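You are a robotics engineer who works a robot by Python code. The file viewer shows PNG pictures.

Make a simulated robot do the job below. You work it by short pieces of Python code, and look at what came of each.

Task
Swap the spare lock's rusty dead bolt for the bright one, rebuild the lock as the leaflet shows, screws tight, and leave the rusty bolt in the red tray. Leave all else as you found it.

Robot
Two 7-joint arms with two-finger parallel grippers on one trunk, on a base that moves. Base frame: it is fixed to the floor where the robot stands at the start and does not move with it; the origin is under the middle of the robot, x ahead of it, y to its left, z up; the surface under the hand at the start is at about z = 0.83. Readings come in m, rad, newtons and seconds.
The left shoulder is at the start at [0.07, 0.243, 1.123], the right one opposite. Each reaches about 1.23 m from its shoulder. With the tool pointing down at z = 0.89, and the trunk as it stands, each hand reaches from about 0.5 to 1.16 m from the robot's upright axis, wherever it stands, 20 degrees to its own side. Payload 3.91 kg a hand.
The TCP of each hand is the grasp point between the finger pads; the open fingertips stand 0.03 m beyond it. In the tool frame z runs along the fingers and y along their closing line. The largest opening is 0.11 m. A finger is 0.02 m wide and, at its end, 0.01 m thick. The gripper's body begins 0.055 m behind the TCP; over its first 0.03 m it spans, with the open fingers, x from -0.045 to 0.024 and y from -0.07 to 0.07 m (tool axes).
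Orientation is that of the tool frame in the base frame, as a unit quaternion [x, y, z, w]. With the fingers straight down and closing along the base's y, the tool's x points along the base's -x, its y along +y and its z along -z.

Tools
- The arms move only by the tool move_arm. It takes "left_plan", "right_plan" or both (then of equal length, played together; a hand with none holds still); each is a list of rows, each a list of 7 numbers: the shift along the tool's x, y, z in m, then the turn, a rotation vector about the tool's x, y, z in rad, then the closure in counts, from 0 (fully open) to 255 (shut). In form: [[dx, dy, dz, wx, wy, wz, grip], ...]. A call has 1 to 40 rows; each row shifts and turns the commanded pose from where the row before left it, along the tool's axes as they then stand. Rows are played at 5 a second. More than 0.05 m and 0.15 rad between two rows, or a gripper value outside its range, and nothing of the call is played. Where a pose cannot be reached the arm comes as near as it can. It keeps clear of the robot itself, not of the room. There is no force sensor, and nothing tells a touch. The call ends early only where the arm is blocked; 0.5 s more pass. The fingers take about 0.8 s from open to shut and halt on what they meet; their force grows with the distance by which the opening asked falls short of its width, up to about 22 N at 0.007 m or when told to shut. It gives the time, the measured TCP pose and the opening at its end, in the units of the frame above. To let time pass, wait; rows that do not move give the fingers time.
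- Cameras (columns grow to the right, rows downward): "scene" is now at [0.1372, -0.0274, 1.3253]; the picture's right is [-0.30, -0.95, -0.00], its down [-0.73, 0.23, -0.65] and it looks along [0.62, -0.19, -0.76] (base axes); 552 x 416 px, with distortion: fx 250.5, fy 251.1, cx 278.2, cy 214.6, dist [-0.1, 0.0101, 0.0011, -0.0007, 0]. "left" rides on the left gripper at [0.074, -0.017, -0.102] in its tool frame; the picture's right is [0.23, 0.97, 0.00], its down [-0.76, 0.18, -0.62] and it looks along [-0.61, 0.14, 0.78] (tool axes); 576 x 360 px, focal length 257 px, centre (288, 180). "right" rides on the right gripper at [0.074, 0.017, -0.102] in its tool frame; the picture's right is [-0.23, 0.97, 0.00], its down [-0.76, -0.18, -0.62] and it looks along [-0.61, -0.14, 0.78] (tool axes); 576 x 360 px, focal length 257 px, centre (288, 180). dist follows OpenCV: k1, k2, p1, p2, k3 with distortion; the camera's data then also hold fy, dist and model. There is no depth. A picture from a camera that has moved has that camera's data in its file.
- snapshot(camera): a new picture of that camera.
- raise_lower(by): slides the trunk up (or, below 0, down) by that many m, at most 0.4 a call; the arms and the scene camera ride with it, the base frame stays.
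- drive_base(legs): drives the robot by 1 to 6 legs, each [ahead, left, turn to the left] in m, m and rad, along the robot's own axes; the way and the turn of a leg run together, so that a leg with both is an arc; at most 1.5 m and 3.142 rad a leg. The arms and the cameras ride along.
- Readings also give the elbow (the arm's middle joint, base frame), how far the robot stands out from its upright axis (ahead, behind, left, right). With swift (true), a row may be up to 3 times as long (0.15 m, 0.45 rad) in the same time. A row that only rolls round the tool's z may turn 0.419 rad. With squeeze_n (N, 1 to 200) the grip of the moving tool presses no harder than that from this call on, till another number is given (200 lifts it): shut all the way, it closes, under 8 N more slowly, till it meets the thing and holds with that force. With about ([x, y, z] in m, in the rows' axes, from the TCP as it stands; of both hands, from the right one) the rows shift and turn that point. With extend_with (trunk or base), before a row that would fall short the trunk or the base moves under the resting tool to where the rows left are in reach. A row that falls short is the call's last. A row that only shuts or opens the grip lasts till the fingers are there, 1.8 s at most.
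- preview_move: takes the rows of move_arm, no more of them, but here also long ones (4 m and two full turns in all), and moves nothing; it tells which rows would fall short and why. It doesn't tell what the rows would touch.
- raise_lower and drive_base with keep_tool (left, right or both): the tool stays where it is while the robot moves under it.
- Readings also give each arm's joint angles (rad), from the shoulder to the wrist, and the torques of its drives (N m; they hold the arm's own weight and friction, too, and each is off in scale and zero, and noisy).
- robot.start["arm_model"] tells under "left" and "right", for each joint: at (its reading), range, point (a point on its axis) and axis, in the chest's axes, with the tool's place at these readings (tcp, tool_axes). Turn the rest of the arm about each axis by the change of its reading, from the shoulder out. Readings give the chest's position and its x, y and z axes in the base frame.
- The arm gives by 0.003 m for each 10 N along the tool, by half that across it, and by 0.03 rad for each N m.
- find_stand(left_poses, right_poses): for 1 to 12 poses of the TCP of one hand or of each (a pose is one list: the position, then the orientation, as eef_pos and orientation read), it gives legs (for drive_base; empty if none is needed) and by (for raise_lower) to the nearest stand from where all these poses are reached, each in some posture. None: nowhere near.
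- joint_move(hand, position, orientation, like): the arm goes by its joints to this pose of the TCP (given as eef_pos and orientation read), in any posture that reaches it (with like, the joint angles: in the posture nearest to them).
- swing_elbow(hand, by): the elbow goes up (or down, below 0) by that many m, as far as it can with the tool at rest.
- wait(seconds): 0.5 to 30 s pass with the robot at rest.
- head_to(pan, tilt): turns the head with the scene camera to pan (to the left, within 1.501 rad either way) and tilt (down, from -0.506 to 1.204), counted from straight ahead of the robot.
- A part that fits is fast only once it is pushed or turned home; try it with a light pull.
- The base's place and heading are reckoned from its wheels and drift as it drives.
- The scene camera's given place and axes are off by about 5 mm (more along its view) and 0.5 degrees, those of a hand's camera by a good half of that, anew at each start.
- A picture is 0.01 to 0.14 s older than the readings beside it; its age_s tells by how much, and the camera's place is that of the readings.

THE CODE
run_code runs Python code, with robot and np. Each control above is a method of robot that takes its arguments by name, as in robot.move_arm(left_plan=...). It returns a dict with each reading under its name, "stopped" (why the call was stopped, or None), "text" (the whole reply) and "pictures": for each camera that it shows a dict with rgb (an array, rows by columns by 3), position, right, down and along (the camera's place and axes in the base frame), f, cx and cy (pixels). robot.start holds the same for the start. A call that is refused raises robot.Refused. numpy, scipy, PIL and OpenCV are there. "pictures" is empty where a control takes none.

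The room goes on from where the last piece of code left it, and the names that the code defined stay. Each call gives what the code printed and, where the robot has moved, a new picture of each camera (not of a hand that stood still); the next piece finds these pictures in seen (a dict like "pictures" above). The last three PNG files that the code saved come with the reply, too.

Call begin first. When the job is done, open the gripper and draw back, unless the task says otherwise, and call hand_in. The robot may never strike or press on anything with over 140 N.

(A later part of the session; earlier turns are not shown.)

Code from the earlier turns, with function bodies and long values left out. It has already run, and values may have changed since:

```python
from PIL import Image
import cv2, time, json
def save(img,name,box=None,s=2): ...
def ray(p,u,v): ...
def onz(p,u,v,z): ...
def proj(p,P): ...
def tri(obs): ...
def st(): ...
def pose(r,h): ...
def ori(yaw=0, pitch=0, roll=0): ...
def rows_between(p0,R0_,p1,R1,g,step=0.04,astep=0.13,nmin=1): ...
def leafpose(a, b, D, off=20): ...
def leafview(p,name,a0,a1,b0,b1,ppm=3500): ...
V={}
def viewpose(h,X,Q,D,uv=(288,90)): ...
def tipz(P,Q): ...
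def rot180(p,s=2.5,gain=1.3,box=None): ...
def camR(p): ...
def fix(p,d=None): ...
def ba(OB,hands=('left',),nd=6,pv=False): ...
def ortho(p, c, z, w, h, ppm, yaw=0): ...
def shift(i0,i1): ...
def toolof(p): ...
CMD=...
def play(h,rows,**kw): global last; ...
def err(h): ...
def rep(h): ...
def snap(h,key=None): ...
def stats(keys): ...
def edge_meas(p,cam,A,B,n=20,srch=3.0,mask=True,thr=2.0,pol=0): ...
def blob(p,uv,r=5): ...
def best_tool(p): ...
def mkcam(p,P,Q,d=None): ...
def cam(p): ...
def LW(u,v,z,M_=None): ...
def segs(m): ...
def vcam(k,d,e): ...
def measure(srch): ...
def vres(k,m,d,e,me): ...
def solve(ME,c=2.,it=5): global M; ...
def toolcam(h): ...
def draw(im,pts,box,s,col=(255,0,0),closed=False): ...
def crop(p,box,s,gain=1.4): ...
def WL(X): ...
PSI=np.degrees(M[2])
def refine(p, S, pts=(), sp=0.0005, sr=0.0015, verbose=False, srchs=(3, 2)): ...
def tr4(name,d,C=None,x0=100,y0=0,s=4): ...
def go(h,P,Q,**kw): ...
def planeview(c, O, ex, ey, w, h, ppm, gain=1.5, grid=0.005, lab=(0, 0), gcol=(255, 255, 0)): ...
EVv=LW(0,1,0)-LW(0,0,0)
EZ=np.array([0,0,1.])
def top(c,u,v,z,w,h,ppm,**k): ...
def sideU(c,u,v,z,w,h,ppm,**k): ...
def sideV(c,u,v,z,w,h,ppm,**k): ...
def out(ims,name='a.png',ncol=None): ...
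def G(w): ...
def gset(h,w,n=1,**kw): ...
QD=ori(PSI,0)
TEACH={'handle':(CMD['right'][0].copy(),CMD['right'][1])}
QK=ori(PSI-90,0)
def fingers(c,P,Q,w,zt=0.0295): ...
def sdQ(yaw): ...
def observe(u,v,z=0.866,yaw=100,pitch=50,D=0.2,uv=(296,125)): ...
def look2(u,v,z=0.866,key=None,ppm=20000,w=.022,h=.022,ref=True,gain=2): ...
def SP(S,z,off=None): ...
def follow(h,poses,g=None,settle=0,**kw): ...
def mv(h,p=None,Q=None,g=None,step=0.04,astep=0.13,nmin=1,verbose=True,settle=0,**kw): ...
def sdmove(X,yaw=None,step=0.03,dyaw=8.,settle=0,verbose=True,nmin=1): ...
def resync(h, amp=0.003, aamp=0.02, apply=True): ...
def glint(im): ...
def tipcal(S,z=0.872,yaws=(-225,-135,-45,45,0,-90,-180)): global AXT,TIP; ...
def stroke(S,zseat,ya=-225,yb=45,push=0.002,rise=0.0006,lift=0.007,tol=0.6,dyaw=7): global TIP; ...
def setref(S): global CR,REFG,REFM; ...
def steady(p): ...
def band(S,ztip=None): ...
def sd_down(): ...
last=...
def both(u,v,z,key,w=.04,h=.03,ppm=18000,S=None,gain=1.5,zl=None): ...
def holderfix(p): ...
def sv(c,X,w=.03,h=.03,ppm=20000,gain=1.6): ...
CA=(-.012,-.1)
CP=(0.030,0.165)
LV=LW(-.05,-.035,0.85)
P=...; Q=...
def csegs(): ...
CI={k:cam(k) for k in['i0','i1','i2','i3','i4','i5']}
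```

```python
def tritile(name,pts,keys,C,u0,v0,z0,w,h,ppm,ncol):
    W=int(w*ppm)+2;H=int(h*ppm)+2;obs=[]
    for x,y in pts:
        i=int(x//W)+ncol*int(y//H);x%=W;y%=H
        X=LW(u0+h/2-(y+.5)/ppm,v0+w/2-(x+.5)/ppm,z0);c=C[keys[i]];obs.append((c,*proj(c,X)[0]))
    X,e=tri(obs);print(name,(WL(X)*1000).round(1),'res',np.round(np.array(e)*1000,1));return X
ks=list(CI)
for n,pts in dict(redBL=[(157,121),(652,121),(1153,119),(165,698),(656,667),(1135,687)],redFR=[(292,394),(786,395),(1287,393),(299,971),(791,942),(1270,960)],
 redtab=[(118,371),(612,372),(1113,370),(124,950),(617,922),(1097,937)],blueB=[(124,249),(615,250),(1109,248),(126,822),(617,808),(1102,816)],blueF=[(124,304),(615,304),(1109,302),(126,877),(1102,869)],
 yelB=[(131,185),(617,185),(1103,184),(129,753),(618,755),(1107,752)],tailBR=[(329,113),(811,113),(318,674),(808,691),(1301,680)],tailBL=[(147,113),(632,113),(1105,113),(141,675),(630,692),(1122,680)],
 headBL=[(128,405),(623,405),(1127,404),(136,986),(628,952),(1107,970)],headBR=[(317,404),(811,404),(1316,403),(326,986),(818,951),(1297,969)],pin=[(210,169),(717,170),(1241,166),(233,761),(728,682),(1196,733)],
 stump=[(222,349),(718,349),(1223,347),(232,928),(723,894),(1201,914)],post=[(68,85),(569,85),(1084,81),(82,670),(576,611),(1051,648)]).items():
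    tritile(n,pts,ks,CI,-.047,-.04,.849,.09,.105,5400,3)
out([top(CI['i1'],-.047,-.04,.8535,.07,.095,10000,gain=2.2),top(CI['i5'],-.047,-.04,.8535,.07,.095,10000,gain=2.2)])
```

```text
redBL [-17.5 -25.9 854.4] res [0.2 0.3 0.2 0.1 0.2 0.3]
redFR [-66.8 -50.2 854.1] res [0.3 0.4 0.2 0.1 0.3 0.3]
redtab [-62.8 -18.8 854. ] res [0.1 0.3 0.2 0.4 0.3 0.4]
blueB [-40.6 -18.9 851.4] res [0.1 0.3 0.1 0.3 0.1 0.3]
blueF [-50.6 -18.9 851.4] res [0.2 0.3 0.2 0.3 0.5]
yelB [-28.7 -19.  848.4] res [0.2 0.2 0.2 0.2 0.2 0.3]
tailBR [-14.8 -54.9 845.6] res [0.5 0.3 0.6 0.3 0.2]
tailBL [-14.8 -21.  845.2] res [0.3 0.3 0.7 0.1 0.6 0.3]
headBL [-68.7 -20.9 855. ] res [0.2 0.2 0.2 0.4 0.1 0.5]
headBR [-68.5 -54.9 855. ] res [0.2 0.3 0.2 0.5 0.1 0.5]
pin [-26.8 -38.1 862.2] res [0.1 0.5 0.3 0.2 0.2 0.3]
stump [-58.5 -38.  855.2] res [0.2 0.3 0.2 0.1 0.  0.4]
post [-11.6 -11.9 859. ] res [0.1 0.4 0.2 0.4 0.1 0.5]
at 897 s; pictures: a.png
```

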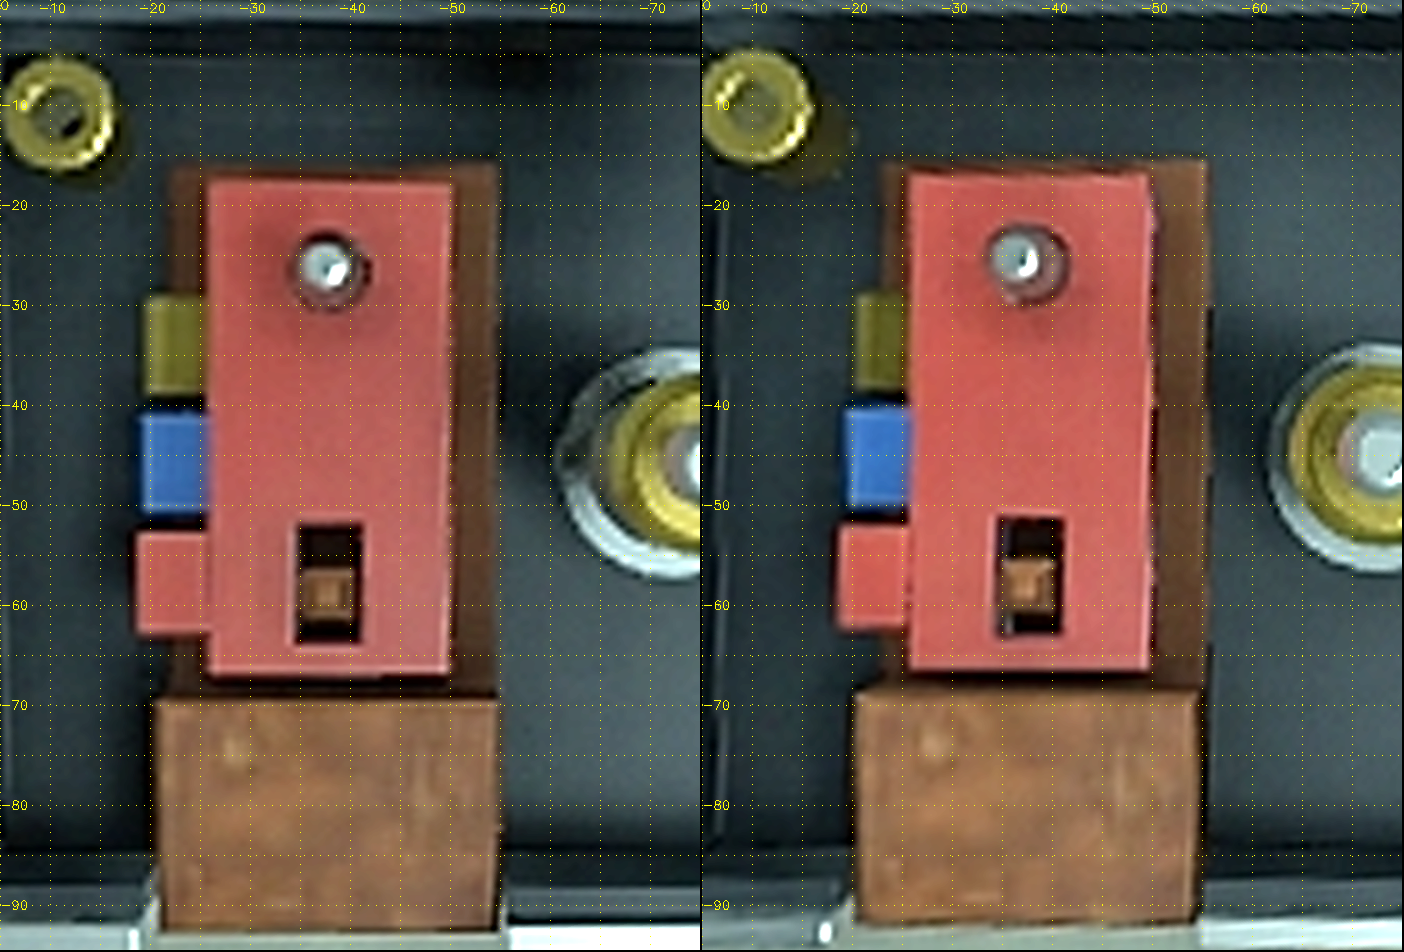

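```python
go('left',LW(-.079,-.038,0.95),QD,g=G(0.002))
resync('left')
go('left',LW(-.079,-.038,0.889),QD,step=0.015,settle=2)
def gray(p): return cv2.GaussianBlur(np.log(p['rgb'].mean(2).astype(np.float32)+10),(0,0),1)
def dzimg(p0,p1,X,r=22):
    # true descent between two pictures, from the shift of the patch round the world point X
    c=cam(p0);q=proj(c,X)[0];m=np.zeros((360,576),np.uint8);u,v=q.astype(int);m[max(0,v-r):v+r,u-r:u+r]=1
    W=np.eye(2,3,dtype=np.float32);cc,W=cv2.findTransformECC(gray(p0),gray(p1),W,cv2.MOTION_TRANSLATION,(3,60,1e-6),m,1)
    J=np.stack([proj(c,X+d*1e-3)[0]-q for d in(EZ,EVv)],1)
    return np.linalg.solve(J,W[:,2]).round(2)
p0=snap('left','tt0')
Xr=LW(-.1,-.075,0.851)
print(proj(cam(p0),Xr))
for z in np.arange(0.888,0.8819,-0.001):
    mv('left',LW(-.079,-.038,z),QD,settle=2,verbose=False);p=snap('left')
    print(round(z,4),'descent',dzimg(p0,p,Xr),'read',err('left')[0].round(1),last['left_joint torques'][:3])
mv('left',LW(-.079,-.038,0.92),QD,step=0.01)
```

```text
left cmd [ 0.5056 -0.1615  0.95  ] err mm [-0.3  0.3  0.9] mrad [-4.  4.  1.] open 0.0001 elb [0.4  0.33 1.12] j7 1.37 t 900.1
left resync [-0.2  0.   0.5 -1.7  2.2  0.3] sd [0.7 0.8 0.6 2.  2.7 2.1]
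left cmd [ 0.5056 -0.1615  0.889 ] err mm [1.1 0.4 0.3] mrad [-2.  2. -2.] open 0.0001 elb [0.4  0.33 1.09] j7 1.35 t 907.6
[[225.1757  81.3739]]
0.888 descent [1.58 0.91] read [ 0.7 -0.8 -1. ] [38.52, 5.43, 23.59]
0.887 descent [2.95 0.83] read [ 1.1  0.1 -0.7] [41.22, 4.26, 23.51]
0.886 descent [3.01 0.31] read [1.2 0.5 0.2] [40.01, 3.52, 21.1]
0.885 descent [3.15 0.31] read [1.2 0.6 0.8] [39.77, 3.11, 22.26]
0.884 descent [3.23 0.34] read [1.2 0.6 1.8] [35.99, 4.3, 20.52]
0.883 descent [3.14 0.34] read [1.2 0.5 2.8] [36.18, 1.35, 19.53]
0.882 descent [3.35 0.35] read [1.2 0.5 3.8] [31.89, 3.37, 20.21]
left cmd [ 0.5056 -0.1615  0.92  ] err mm [ 0.5 -0.5 -0.1] mrad [-2. -0. -2.] open 0.0001 elb [0.4  0.33 1.11] j7 1.36 t 913.8
at 914 s; pictures: scene, left
```

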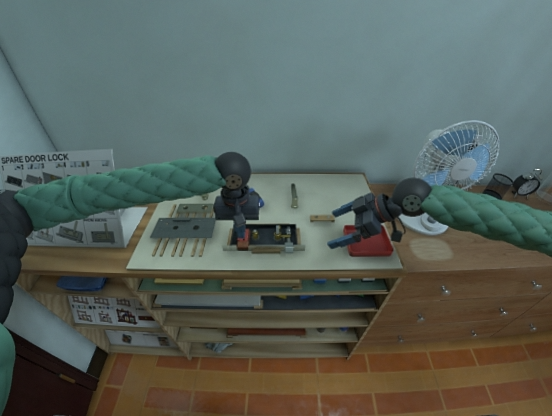

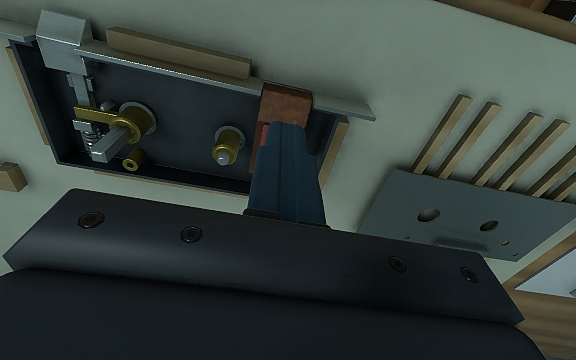

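```python
TZ=0.0307
CS_=csegs()
for k in['tt0','i0','i1','i4']:
    c=refine(V[k],CS_,verbose=True);print(k,(WL(c['tool'][0])*1000).round(1),(WL(V[k]['cmd'][0])*1000).round(1))
def where(key=None,S=None,n=1):
    p=snap('left',key);c=refine(p,S or CS_);w=WL(c['tool'][0])*1000;print('tool',w.round(1),'cmd',(WL(CMD['left'][0])*1000).round(1),'read',(WL(p['tcp'])*1000).round(1));return c,w
LR=(-.056,-.0345)
go('left',LW(*LR,0.92),QD,g=G(0.0355),settle=1)
go('left',LW(*LR,0.889),QD,step=0.008,settle=2)
c,w=where('r1')
im=crop(V['r1'],(200,70,370,210),6,2)
P,Q=c['tool']
for f in fingers(c,P-[0,0,0.0065],Q,last['left_opening'],TZ):draw(im,proj(c,f),np.array([200,70]),6,closed=True)
out([im])
```

```text
refine [-0.6  0.4  0.1  0.4  0.2 -1. ] n 22 med 0.19
tt0 [-79.1 -37.2 889.2] [-79. -38. 889.]
refine [-0.4 -0.1  0.3 -0.1  0.5  0.2] n 59 med 0.19
i0 [ -4.5 -96.  947.5] [ -4.1 -95.7 947.6]
refine [-0.2 -0.2  0.3 -0.5 -0.1 -0.3] n 56 med 0.23
i1 [-14.4 -39.5 936.4] [-14.  -38.8 936.5]
refine [-0.2  0.   0.1 -0.4  0.2 -0.1] n 55 med 0.21
i4 [-59.9 -28.3 936.9] [-60.  -28.5 936.5]
left cmd [ 0.5288 -0.1601  0.92  ] err mm [ 0.4  0.1 -0.2] mrad [ 0.  2. -2.] open 0.0360 elb [0.4  0.33 1.11] j7 1.31 t 914.5
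left cmd [ 0.5288 -0.1601  0.889 ] err mm [ 0.3  0.2 -1.3] mrad [ 0.  2. -0.] open 0.0360 elb [0.4  0.33 1.09] j7 1.31 t 915.7
tool [-56.  -34.6 888.2] cmd [-56.  -34.5 889. ] read [-55.8 -34.2 887.7]
at 916 s; pictures: scene, left, a.png
```

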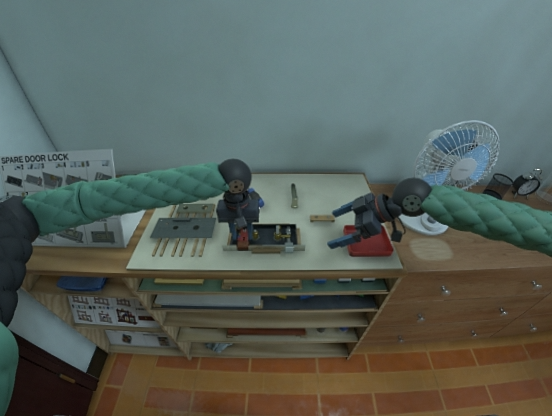

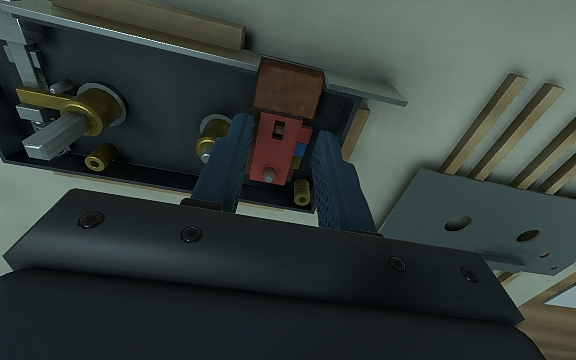

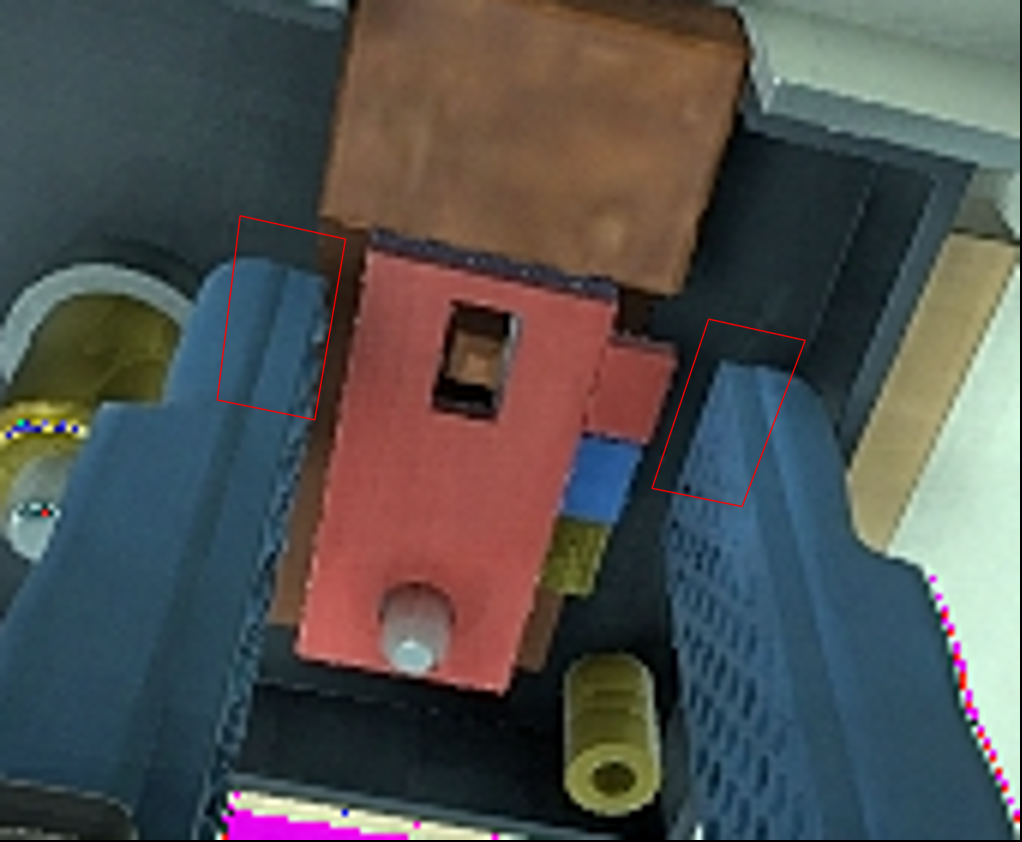

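```python
def crop(p,box,s,gain=1.4):
    return np.array(Image.fromarray(np.clip(p['rgb']*float(gain),0,255).astype(np.uint8)).crop(box).resize((int((box[2]-box[0])*s),int((box[3]-box[1])*s)),Image.BICUBIC))
mv('left',LW(*LR,0.8830),QD,step=0.002,settle=2)
c,w=where('r2')
gset('left',None,3,squeeze_n=12);TEACH['red']=(CMD['left'][0].copy(),CMD['left'][1])
c,w=where('r3')
mv('left',CMD['left'][0]+[0,0,0.004],step=0.001,settle=1)
c,w=where('r4')
out([crop(V[k],(225,85,345,205),4,2) for k in['r2','r3','r4']])
```

```text
left cmd [ 0.5289 -0.1601  0.883 ] err mm [-0.   2.  -0.6] mrad [ 2.  1. -4.] open 0.0360 elb [0.4  0.32 1.09] j7 1.31 t 916.8
tool [-55.8 -34.  883. ] cmd [-56.  -34.5 883. ] read [-56.1 -32.4 882.4]
left opening 0.0308 None
tool [-55.8 -34.  882.6] cmd [-56.  -34.5 883. ] read [-56.1 -32.6 882. ]
left cmd [ 0.5289 -0.1601  0.887 ] err mm [0.2 1.1 0.1] mrad [ 4.  1. -0.] open 0.0308 elb [0.4  0.33 1.09] j7 1.31 t 919.1
tool [-55.9 -34.1 886.4] cmd [-56.  -34.5 887. ] read [-55.9 -33.3 887.1]
at 919 s; pictures: scene, left, a.png
```

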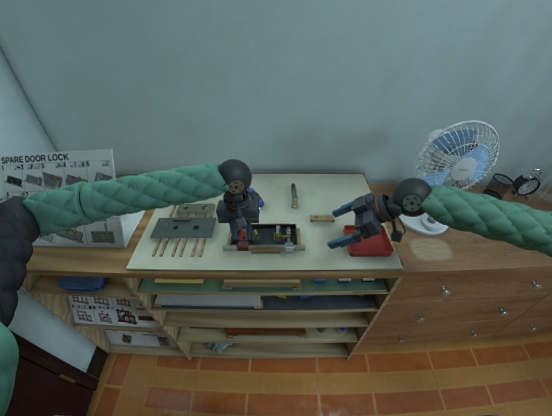

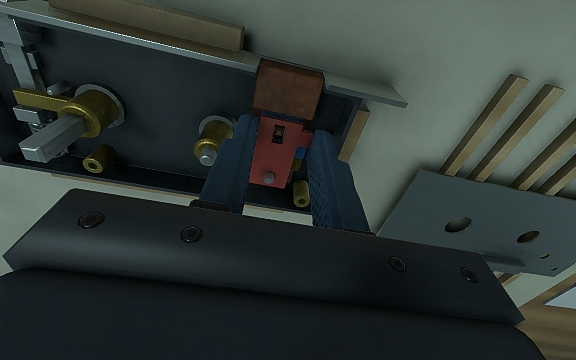

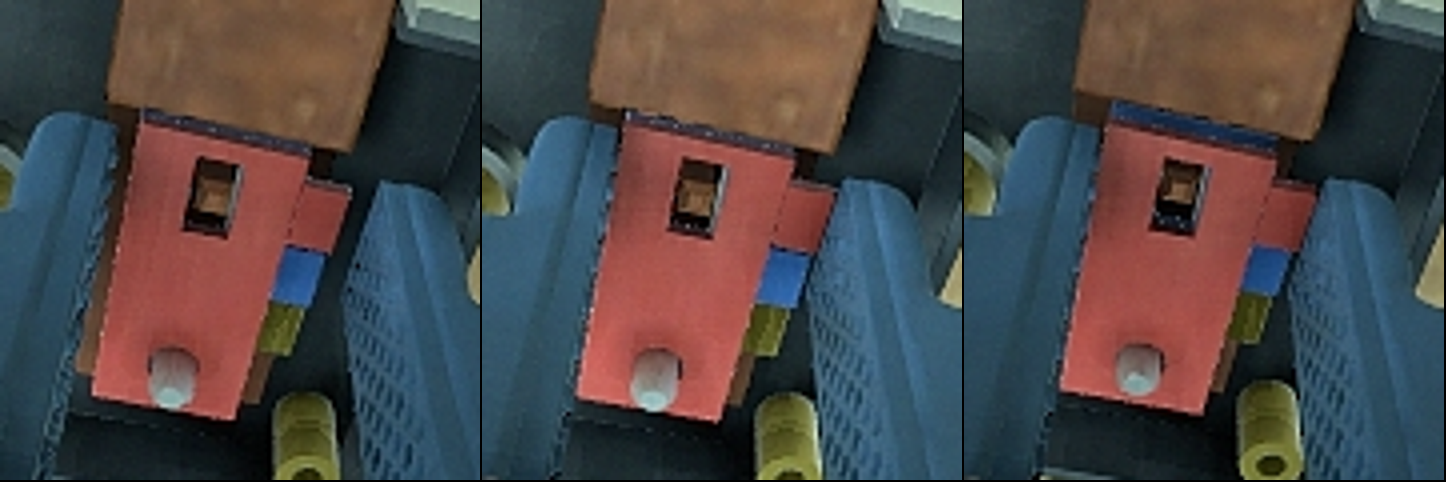

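```python
gset('left',None,3,squeeze_n=200);snap('left','r5')
mv('left',CMD['left'][0]+[0,0,0.005],step=0.001,settle=1);snap('left','r6')
mv('left',CMD['left'][0]+[0,0,0.008],step=0.001,settle=1);snap('left','r7')
out([crop(V[k],(225,85,345,205),4,2) for k in['r5','r6','r7']])
```

```text
left opening 0.03 None
left cmd [ 0.5289 -0.1601  0.892 ] err mm [ 1.1 -0.3 -0.4] mrad [ 4.  5. -2.] open 0.0300 elb [0.4  0.33 1.1 ] j7 1.31 t 921.1
left cmd [ 0.5289 -0.1601  0.9   ] err mm [-1.1 -0.1 -1.2] mrad [ 4.  5. -2.] open 0.0300 elb [0.4  0.33 1.1 ] j7 1.31 t 923.0
at 923 s; pictures: scene, left, a.png
```

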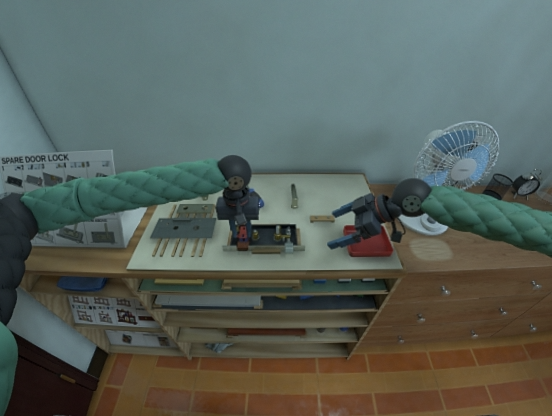

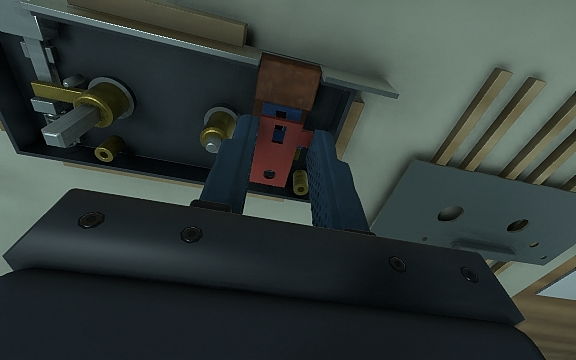

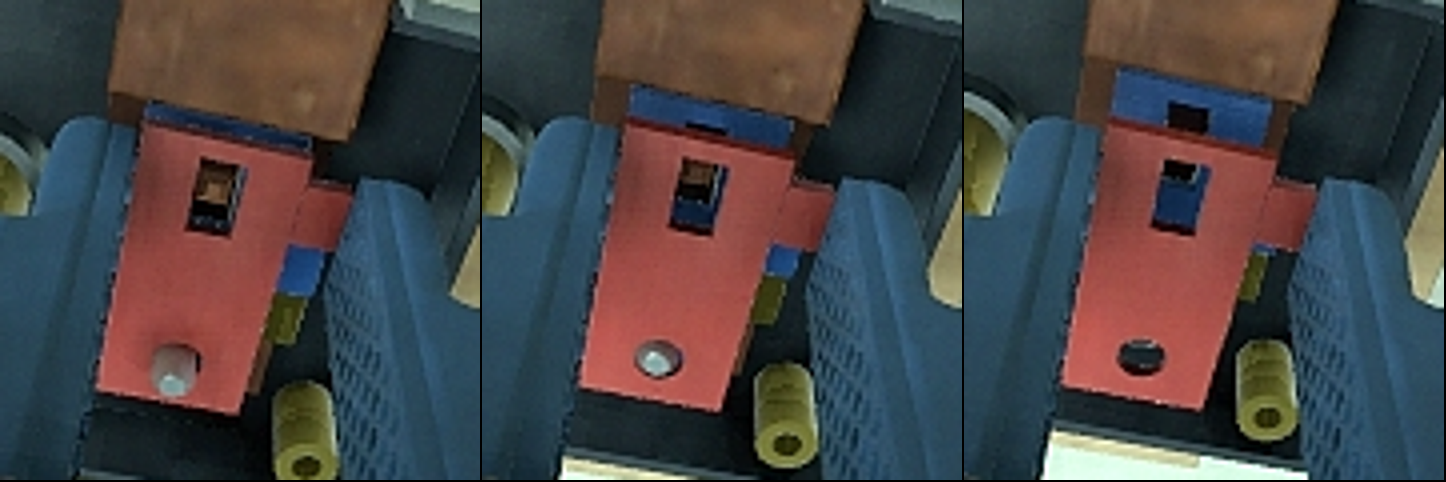

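```python
mv('left',CMD['left'][0]+[0,0,0.025],step=0.012)
RP=(-.101,.1005)
go('left',LW(*RP,0.925),QD,step=0.035)
go('left',LW(*RP,0.886),QD,step=0.015,settle=1);snap('left','r8')
go('left',LW(*RP,0.8778),QD,step=0.0015,settle=2);snap('left','r9')
gset('left',0.038,2);snap('left','r10');TEACH['red_park']=(CMD['left'][0].copy(),CMD['left'][1])
mv('left',LW(*RP,0.93),QD,step=0.012)
out([crop(V[k],(225,85,345,205),4,1.5) for k in['r8','r9','r10']])
```

```text
left cmd [ 0.5289 -0.1601  0.925 ] err mm [1.  0.4 0. ] mrad [ 4.  5. -2.] open 0.0300 elb [0.4  0.33 1.11] j7 1.31 t 924.1
left cmd [ 0.4964 -0.0216  0.925 ] err mm [-0.7  1.1  0.6] mrad [ 2.  1. -2.] open 0.0300 elb [0.3  0.44 1.14] j7 1.17 t 926.2
left cmd [ 0.4964 -0.0216  0.886 ] err mm [-1.  -0.6 -0.3] mrad [ 2.  3. -2.] open 0.0300 elb [0.3  0.44 1.12] j7 1.17 t 927.2
left cmd [ 0.4964 -0.0216  0.8778] err mm [-0.5  1.1 -0.1] mrad [ 2.  1. -2.] open 0.0300 elb [0.3  0.44 1.11] j7 1.17 t 928.9
left opening 0.0384 None
left cmd [ 0.4964 -0.0216  0.93  ] err mm [0.1 0.8 0.3] mrad [ 2.  3. -2.] open 0.0384 elb [0.31 0.45 1.14] j7 1.18 t 931.3
at 931 s; pictures: scene, left, a.png
```

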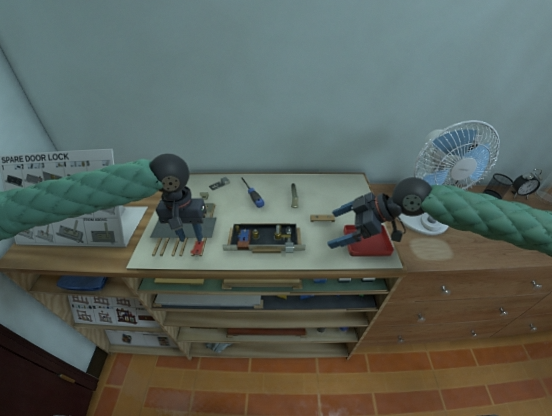

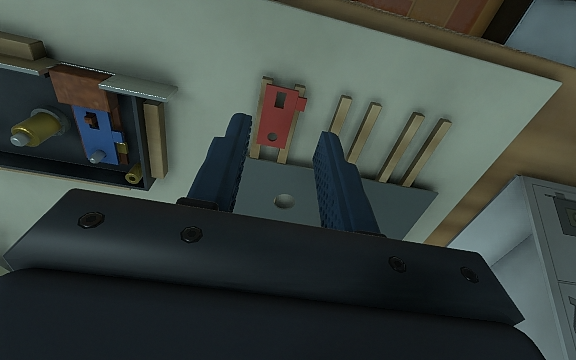

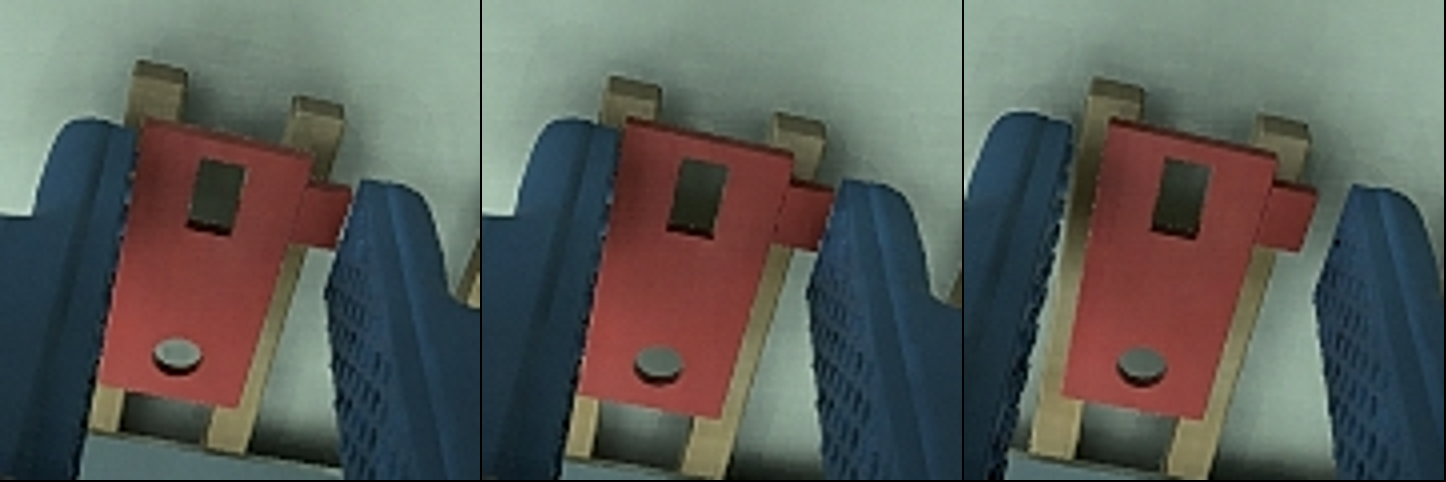

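```python
def pick_lever(name,u,ztip):
    A=(u,-.0347)
    go('left',LW(*A,0.93),QD,g=G(0.0352))
    go('left',LW(*A,0.889),QD,step=0.01,settle=2);c,w=where(name+'0')
    dz=0.889-w[2]/1000;dv=A[1]-w[1]/1000;A=(u,A[1]+0.6*dv)
    mv('left',LW(*A,ztip+TZ+0.5*dz),QD,step=0.002,settle=2);c,w=where(name+'1')
    gset('left',None,3);TEACH[name]=(CMD['left'][0].copy(),CMD['left'][1]);where(name+'2')
    mv('left',CMD['left'][0]+[0,0,0.004],step=0.001,settle=1);snap('left',name+'3')
    out([crop(V[name+k],(225,85,345,205),4,2) for k in'123'])
pick_lever('blue',-.046,0.8487)
```

```text
left cmd [ 0.5388 -0.1612  0.93  ] err mm [ 0.9 -0.4  0. ] mrad [ 2.  5. -2.] open 0.0354 elb [0.41 0.32 1.12] j7 1.30 t 933.2
left cmd [ 0.5387 -0.1612  0.889 ] err mm [ 0.4 -0.1 -0.1] mrad [ 2.  5. -2.] open 0.0354 elb [0.4  0.32 1.09] j7 1.29 t 934.7
tool [-46.1 -34.6 888.8] cmd [-46.  -34.7 889. ] read [-45.7 -34.7 888.9]
left cmd [ 0.5388 -0.1614  0.8796] err mm [ 2.3  0.3 -0.9] mrad [ 2.  5. -2.] open 0.0354 elb [0.4  0.33 1.09] j7 1.29 t 936.2
tool [-45.1 -34.5 879.1] cmd [-46.  -34.8 879.6] read [-43.7 -34.3 878.7]
left opening 0.0301 None
tool [-45.6 -35.3 879.2] cmd [-46.  -34.8 879.6] read [-46.  -35.4 878.5]
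left cmd [ 0.5388 -0.1614  0.8836] err mm [ 1.  -0.7  0. ] mrad [ 2. -5. -2.] open 0.0301 elb [0.4  0.32 1.09] j7 1.29 t 938.3
at 938 s; pictures: scene, left, a.png
```

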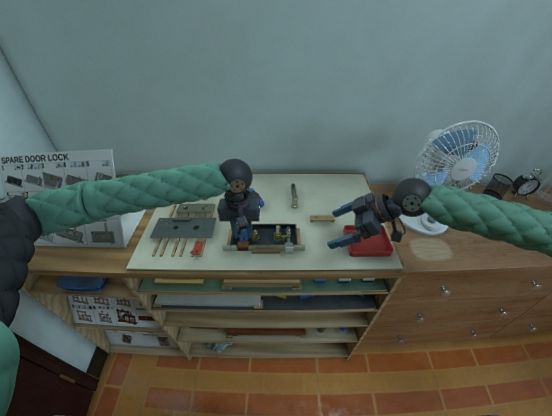

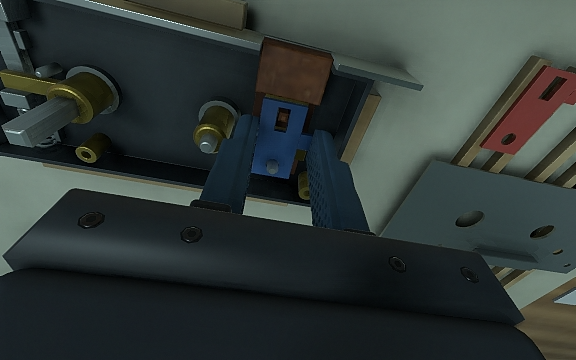

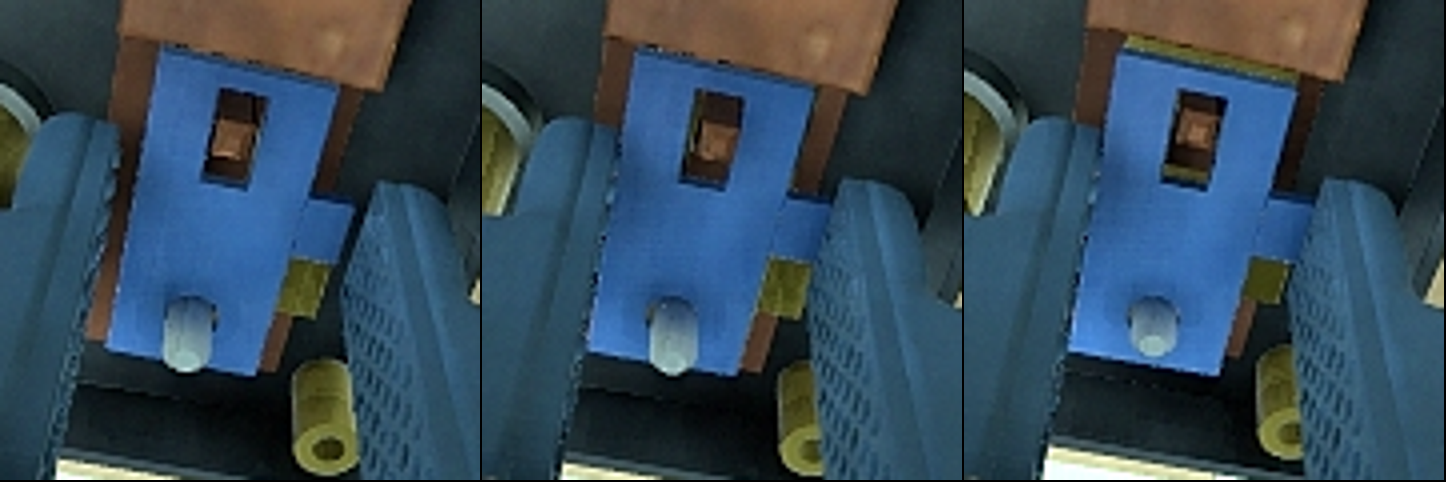

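```python
def park_lever(name,Pk,zrel):
    mv('left',CMD['left'][0]+[0,0,0.016],step=0.002);snap('left',name+'4')
    mv('left',np.r_[CMD['left'][0][:2],0.93],step=0.012)
    go('left',LW(*Pk,0.93),QD,step=0.035)
    go('left',LW(*Pk,0.885),QD,step=0.015,settle=1);snap('left',name+'5')
    go('left',LW(*Pk,zrel),QD,step=0.0015,settle=2);snap('left',name+'6')
    gset('left',0.038,2);snap('left',name+'7');TEACH[name+'_park']=(CMD['left'][0].copy(),CMD['left'][1])
    mv('left',LW(*Pk,0.93),QD,step=0.012)
    out([crop(V[name+k],(225,70,345,205),3,1.6) for k in'4567'],'b.png')
park_lever('blue',(-.091,.1605),0.8777)
pick_lever('yel',-.0345,0.8457)
```

```text
left cmd [ 0.5388 -0.1614  0.8996] err mm [ 0.3 -0.8 -0.3] mrad [ 2. -5. -2.] open 0.0301 elb [0.41 0.32 1.1 ] j7 1.30 t 940.4
left cmd [ 0.5389 -0.1613  0.93  ] err mm [-0.7  0.2 -0.3] mrad [ 2. -5. -2.] open 0.0301 elb [0.41 0.33 1.11] j7 1.30 t 941.4
left cmd [0.5118 0.0373 0.93  ] err mm [ 1.1 -0.8 -0.5] mrad [ 4.  3. -2.] open 0.0301 elb [0.27 0.48 1.15] j7 1.05 t 943.8
left cmd [0.5118 0.0373 0.885 ] err mm [-0.  -0.5  0.6] mrad [ 4.  3. -2.] open 0.0301 elb [0.26 0.47 1.13] j7 1.05 t 945.0
left cmd [0.5118 0.0373 0.8777] err mm [-0.5 -0.3  1.6] mrad [ 4.  3. -2.] open 0.0301 elb [0.26 0.47 1.13] j7 1.05 t 946.5
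left opening 0.0383 None
left cmd [0.5118 0.0373 0.93  ] err mm [-0.5 -1.   0.5] mrad [ 4.  3. -2.] open 0.0383 elb [0.26 0.47 1.15] j7 1.05 t 948.8
left cmd [ 0.5502 -0.1623  0.93  ] err mm [-1.3 -0.1 -0.8] mrad [ 2. -1. -0.] open 0.0351 elb [0.41 0.32 1.11] j7 1.29 t 950.9
left cmd [ 0.5502 -0.1623  0.889 ] err mm [ 0.1 -1.1  0.5] mrad [ 2. -1. -0.] open 0.0351 elb [0.4  0.32 1.1 ] j7 1.28 t 952.5
tool [-34.7 -35.3 889. ] cmd [-34.5 -34.7 889. ] read [-34.4 -35.8 889.5]
left cmd [ 0.5503 -0.162   0.8764] err mm [-0.  -0.3 -0.4] mrad [ 2. -1. -0.] open 0.0351 elb [0.4  0.32 1.09] j7 1.27 t 954.4
tool [-34.2 -34.4 876.2] cmd [-34.5 -34.4 876.4] read [-34.5 -34.7 876. ]
left opening 0.0302 None
tool [-34.3 -34.3 876. ] cmd [-34.5 -34.4 876.4] read [-34.5 -34.6 875.8]
left cmd [ 0.5503 -0.162   0.8804] err mm [ 0.4 -0.9 -0.7] mrad [ 2. -1. -0.] open 0.0302 elb [0.41 0.32 1.09] j7 1.27 t 956.6
at 957 s; pictures: scene, left, b.png, a.png
```

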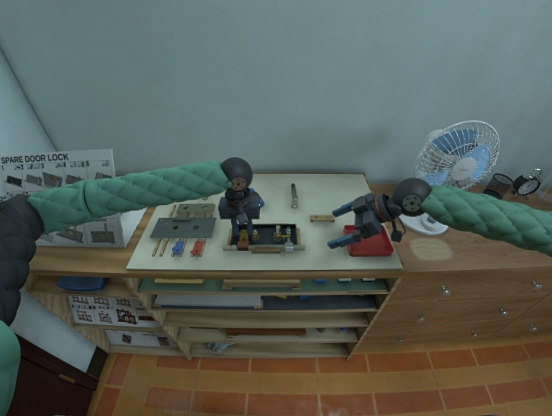

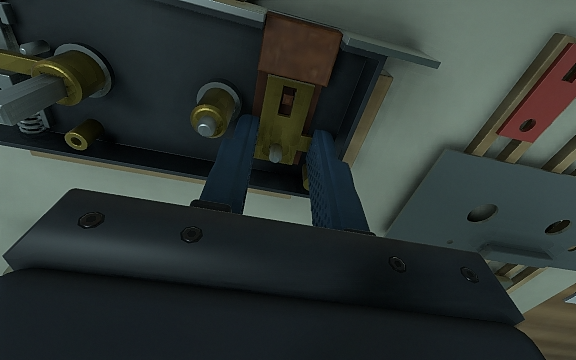

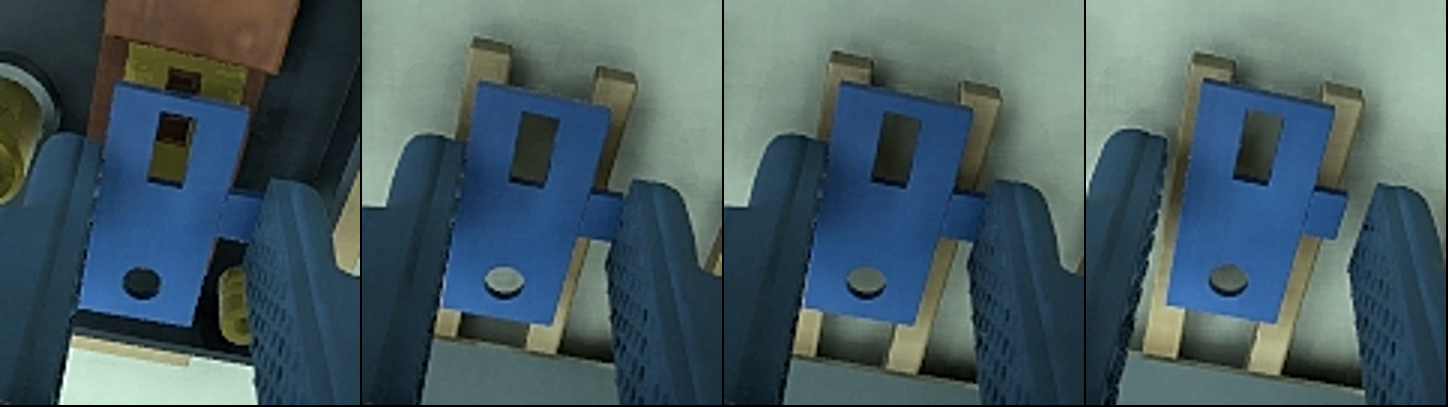

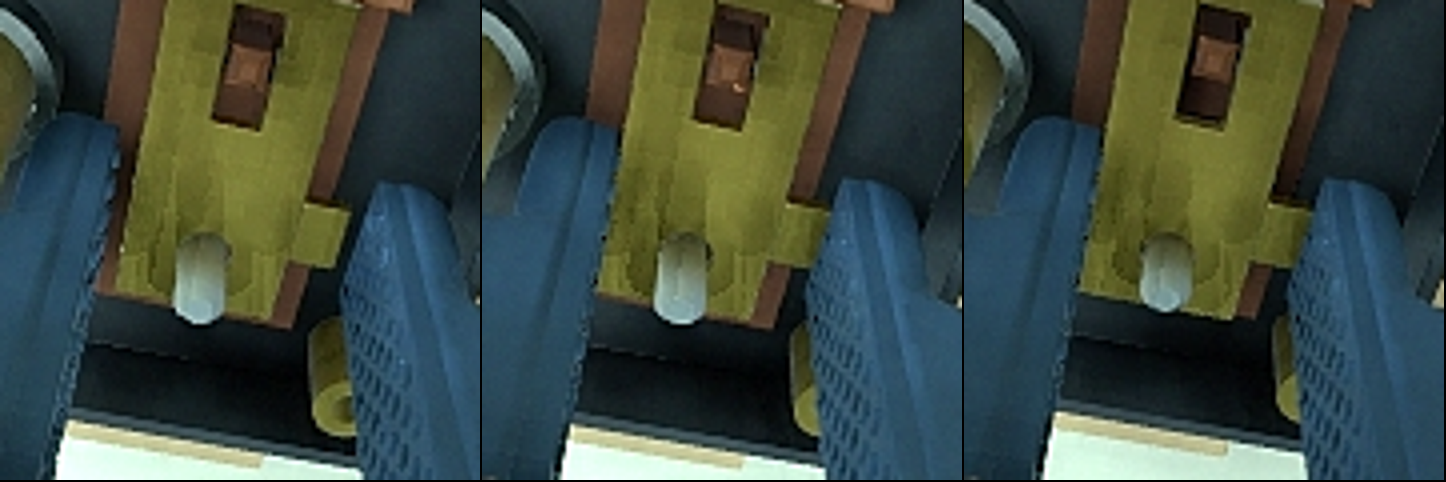

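```python
park_lever('yel',(-.0795,.2205),0.8778)
go('left',LW(-.06,.05,0.95),QD,g=0)
Q=ori(PSI-13,-22);P=viewpose('left',LV,Q,0.185,(285,95));P[2]+=max(0,0.905-tipz(P,Q))
go('left',P,Q,settle=2);c,w=where('j1')
out([top(c,-.05,-.04,.8453,.08,.105,8000,gain=2.2),top(c,-.05,-.04,.855,.08,.105,8000,gain=2.2)])
```

```text
left cmd [ 0.5503 -0.162   0.8964] err mm [ 0.4 -0.7 -0.8] mrad [ 2. -1. -0.] open 0.0302 elb [0.41 0.32 1.1 ] j7 1.28 t 958.7
left cmd [ 0.5503 -0.162   0.93  ] err mm [ 0.3 -0.9 -0.8] mrad [ 2. -1. -0.] open 0.0302 elb [0.41 0.32 1.11] j7 1.28 t 959.7
left cmd [0.5288 0.096  0.93  ] err mm [ 0.2 -1.9  0.4] mrad [ 2. -1. -0.] open 0.0302 elb [0.23 0.5  1.16] j7 0.93 t 962.4
left cmd [0.5288 0.096  0.885 ] err mm [-0.4 -0.9  0.1] mrad [ 2. -1. -0.] open 0.0302 elb [0.23 0.5  1.14] j7 0.93 t 963.9
left cmd [0.5287 0.0959 0.8778] err mm [0.2 0.6 0.4] mrad [ 2. -1. -0.] open 0.0302 elb [0.23 0.49 1.15] j7 0.93 t 965.3
left opening 0.0379 None
left cmd [0.5288 0.096  0.93  ] err mm [ 0.3 -0.4  2.2] mrad [ 2.  1. -0.] open 0.0379 elb [0.23 0.5  1.16] j7 0.93 t 967.9
left cmd [ 0.5326 -0.0756  0.95  ] err mm [ 1.4  0.6 -1.3] mrad [ 2. -1. -0.] open 0.1096 elb [0.35 0.4  1.13] j7 1.21 t 970.0
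left cmd [ 0.5702 -0.1683  0.9366] err mm [ 0.5  1.2 -0.1] mrad [6. 0. 2.] open 0.1096 elb [0.44 0.28 1.13] j7 0.98 t 971.5
tool [-14.2 -37.9 937.4] cmd [-14.1 -38.8 936.6] read [-13.7 -37.6 936.5]
at 971 s; pictures: scene, left, b.png, a.png
```

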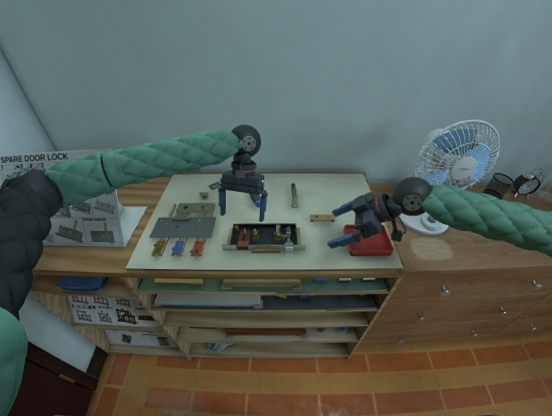

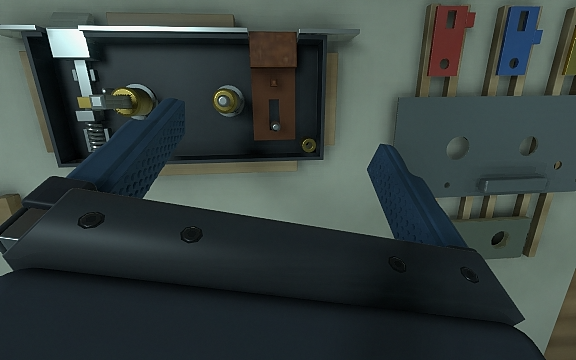

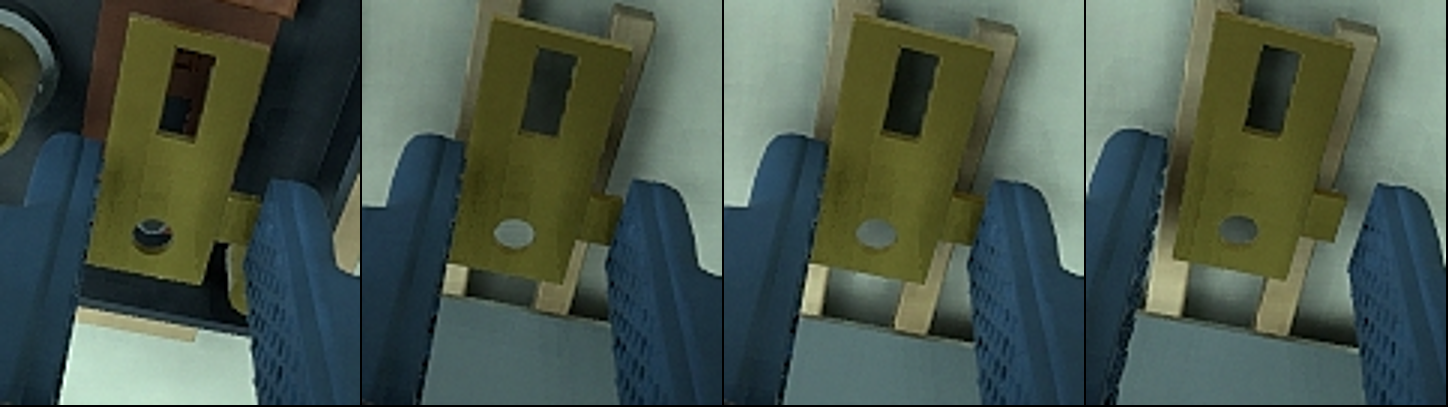

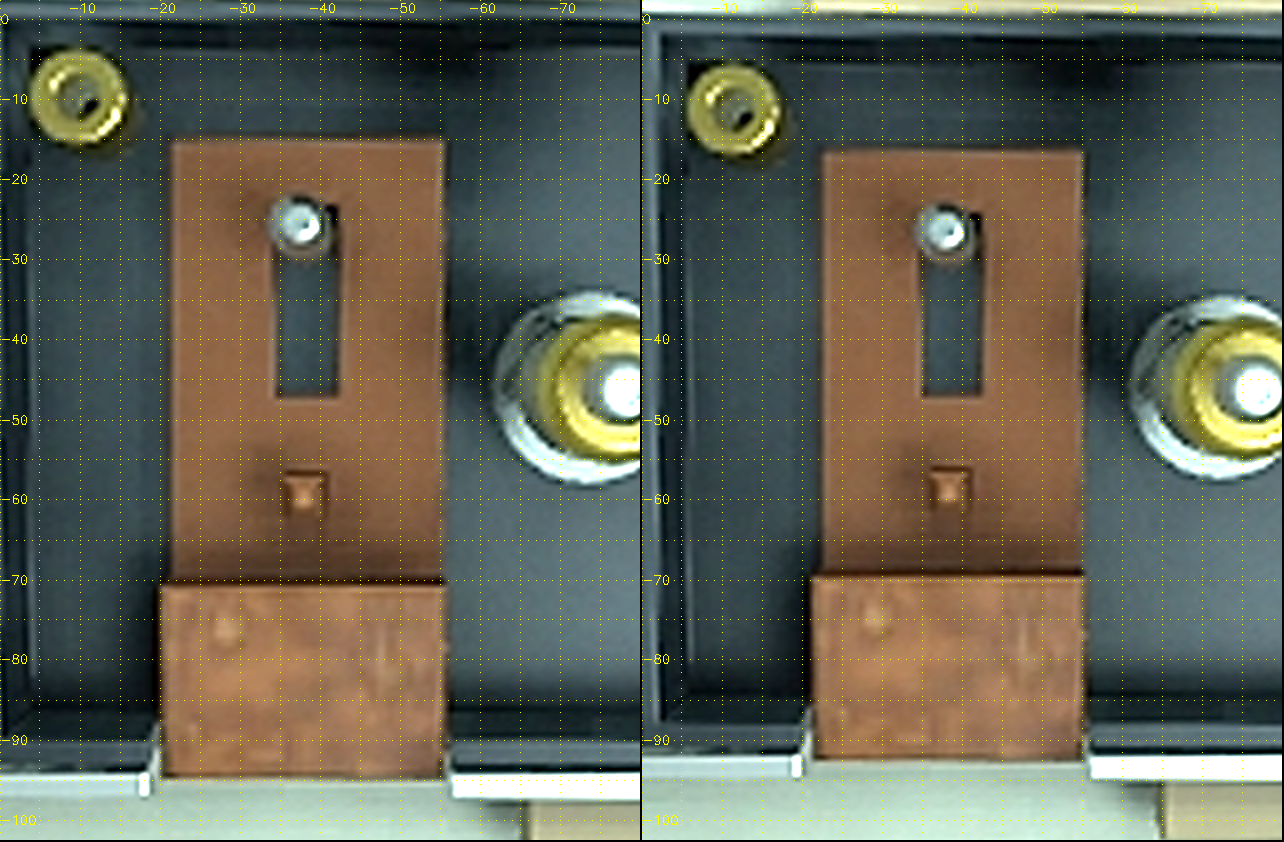

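```python
BA=(-.073,-.0382)
go('left',LW(*BA,0.93),QD,g=G(0.041))
go('left',LW(*BA,0.896),QD,step=0.01,settle=2);c,w=where('u0')
go('left',LW(*BA,0.876),QD,step=0.004,settle=2);c,w=where('u1')
gset('left',None,3);TEACH['bolt']=(CMD['left'][0].copy(),CMD['left'][1]);cU,wU=where('u2')
mv('left',CMD['left'][0]+[0,0,0.005],step=0.001,settle=1);snap('left','u3')
mv('left',CMD['left'][0]+[0,0,0.022],step=0.002,settle=1);snap('left','u4')
out([crop(V[k],(215,80,355,225),3.4,2) for k in['u1','u2','u4']])
```

```text
left cmd [ 0.5116 -0.1623  0.93  ] err mm [-1.2  0.5 -0.8] mrad [4. 3. 2.] open 0.0406 elb [0.41 0.33 1.13] j7 1.36 t 973.3
left cmd [ 0.5115 -0.1623  0.896 ] err mm [-1.4  0.6 -1.7] mrad [4. 3. 2.] open 0.0406 elb [0.4  0.33 1.11] j7 1.35 t 974.7
tool [-75.9 -37.5 895.5] cmd [-73.  -38.2 896. ] read [-74.5 -37.7 894.3]
left cmd [ 0.5116 -0.1623  0.876 ] err mm [ 1.1  0.2 -0.8] mrad [4. 3. 2.] open 0.0406 elb [0.4  0.33 1.1 ] j7 1.35 t 976.1
tool [-73.1 -37.9 875.3] cmd [-73.  -38.2 876. ] read [-71.9 -37.9 875.2]
left opening 0.0339 None
tool [-73.3 -37.8 875.3] cmd [-73.  -38.2 876. ] read [-72.2 -37.7 875. ]
left cmd [ 0.5116 -0.1623  0.881 ] err mm [-0.7 -0.2  0. ] mrad [ 6. -3.  2.] open 0.0339 elb [0.4  0.33 1.1 ] j7 1.35 t 978.7
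left cmd [ 0.5116 -0.1623  0.903 ] err mm [-0.7  0.3 -1.5] mrad [ 6. -3.  2.] open 0.0339 elb [0.4  0.33 1.11] j7 1.36 t 981.2
at 981 s; pictures: scene, left, a.png
```

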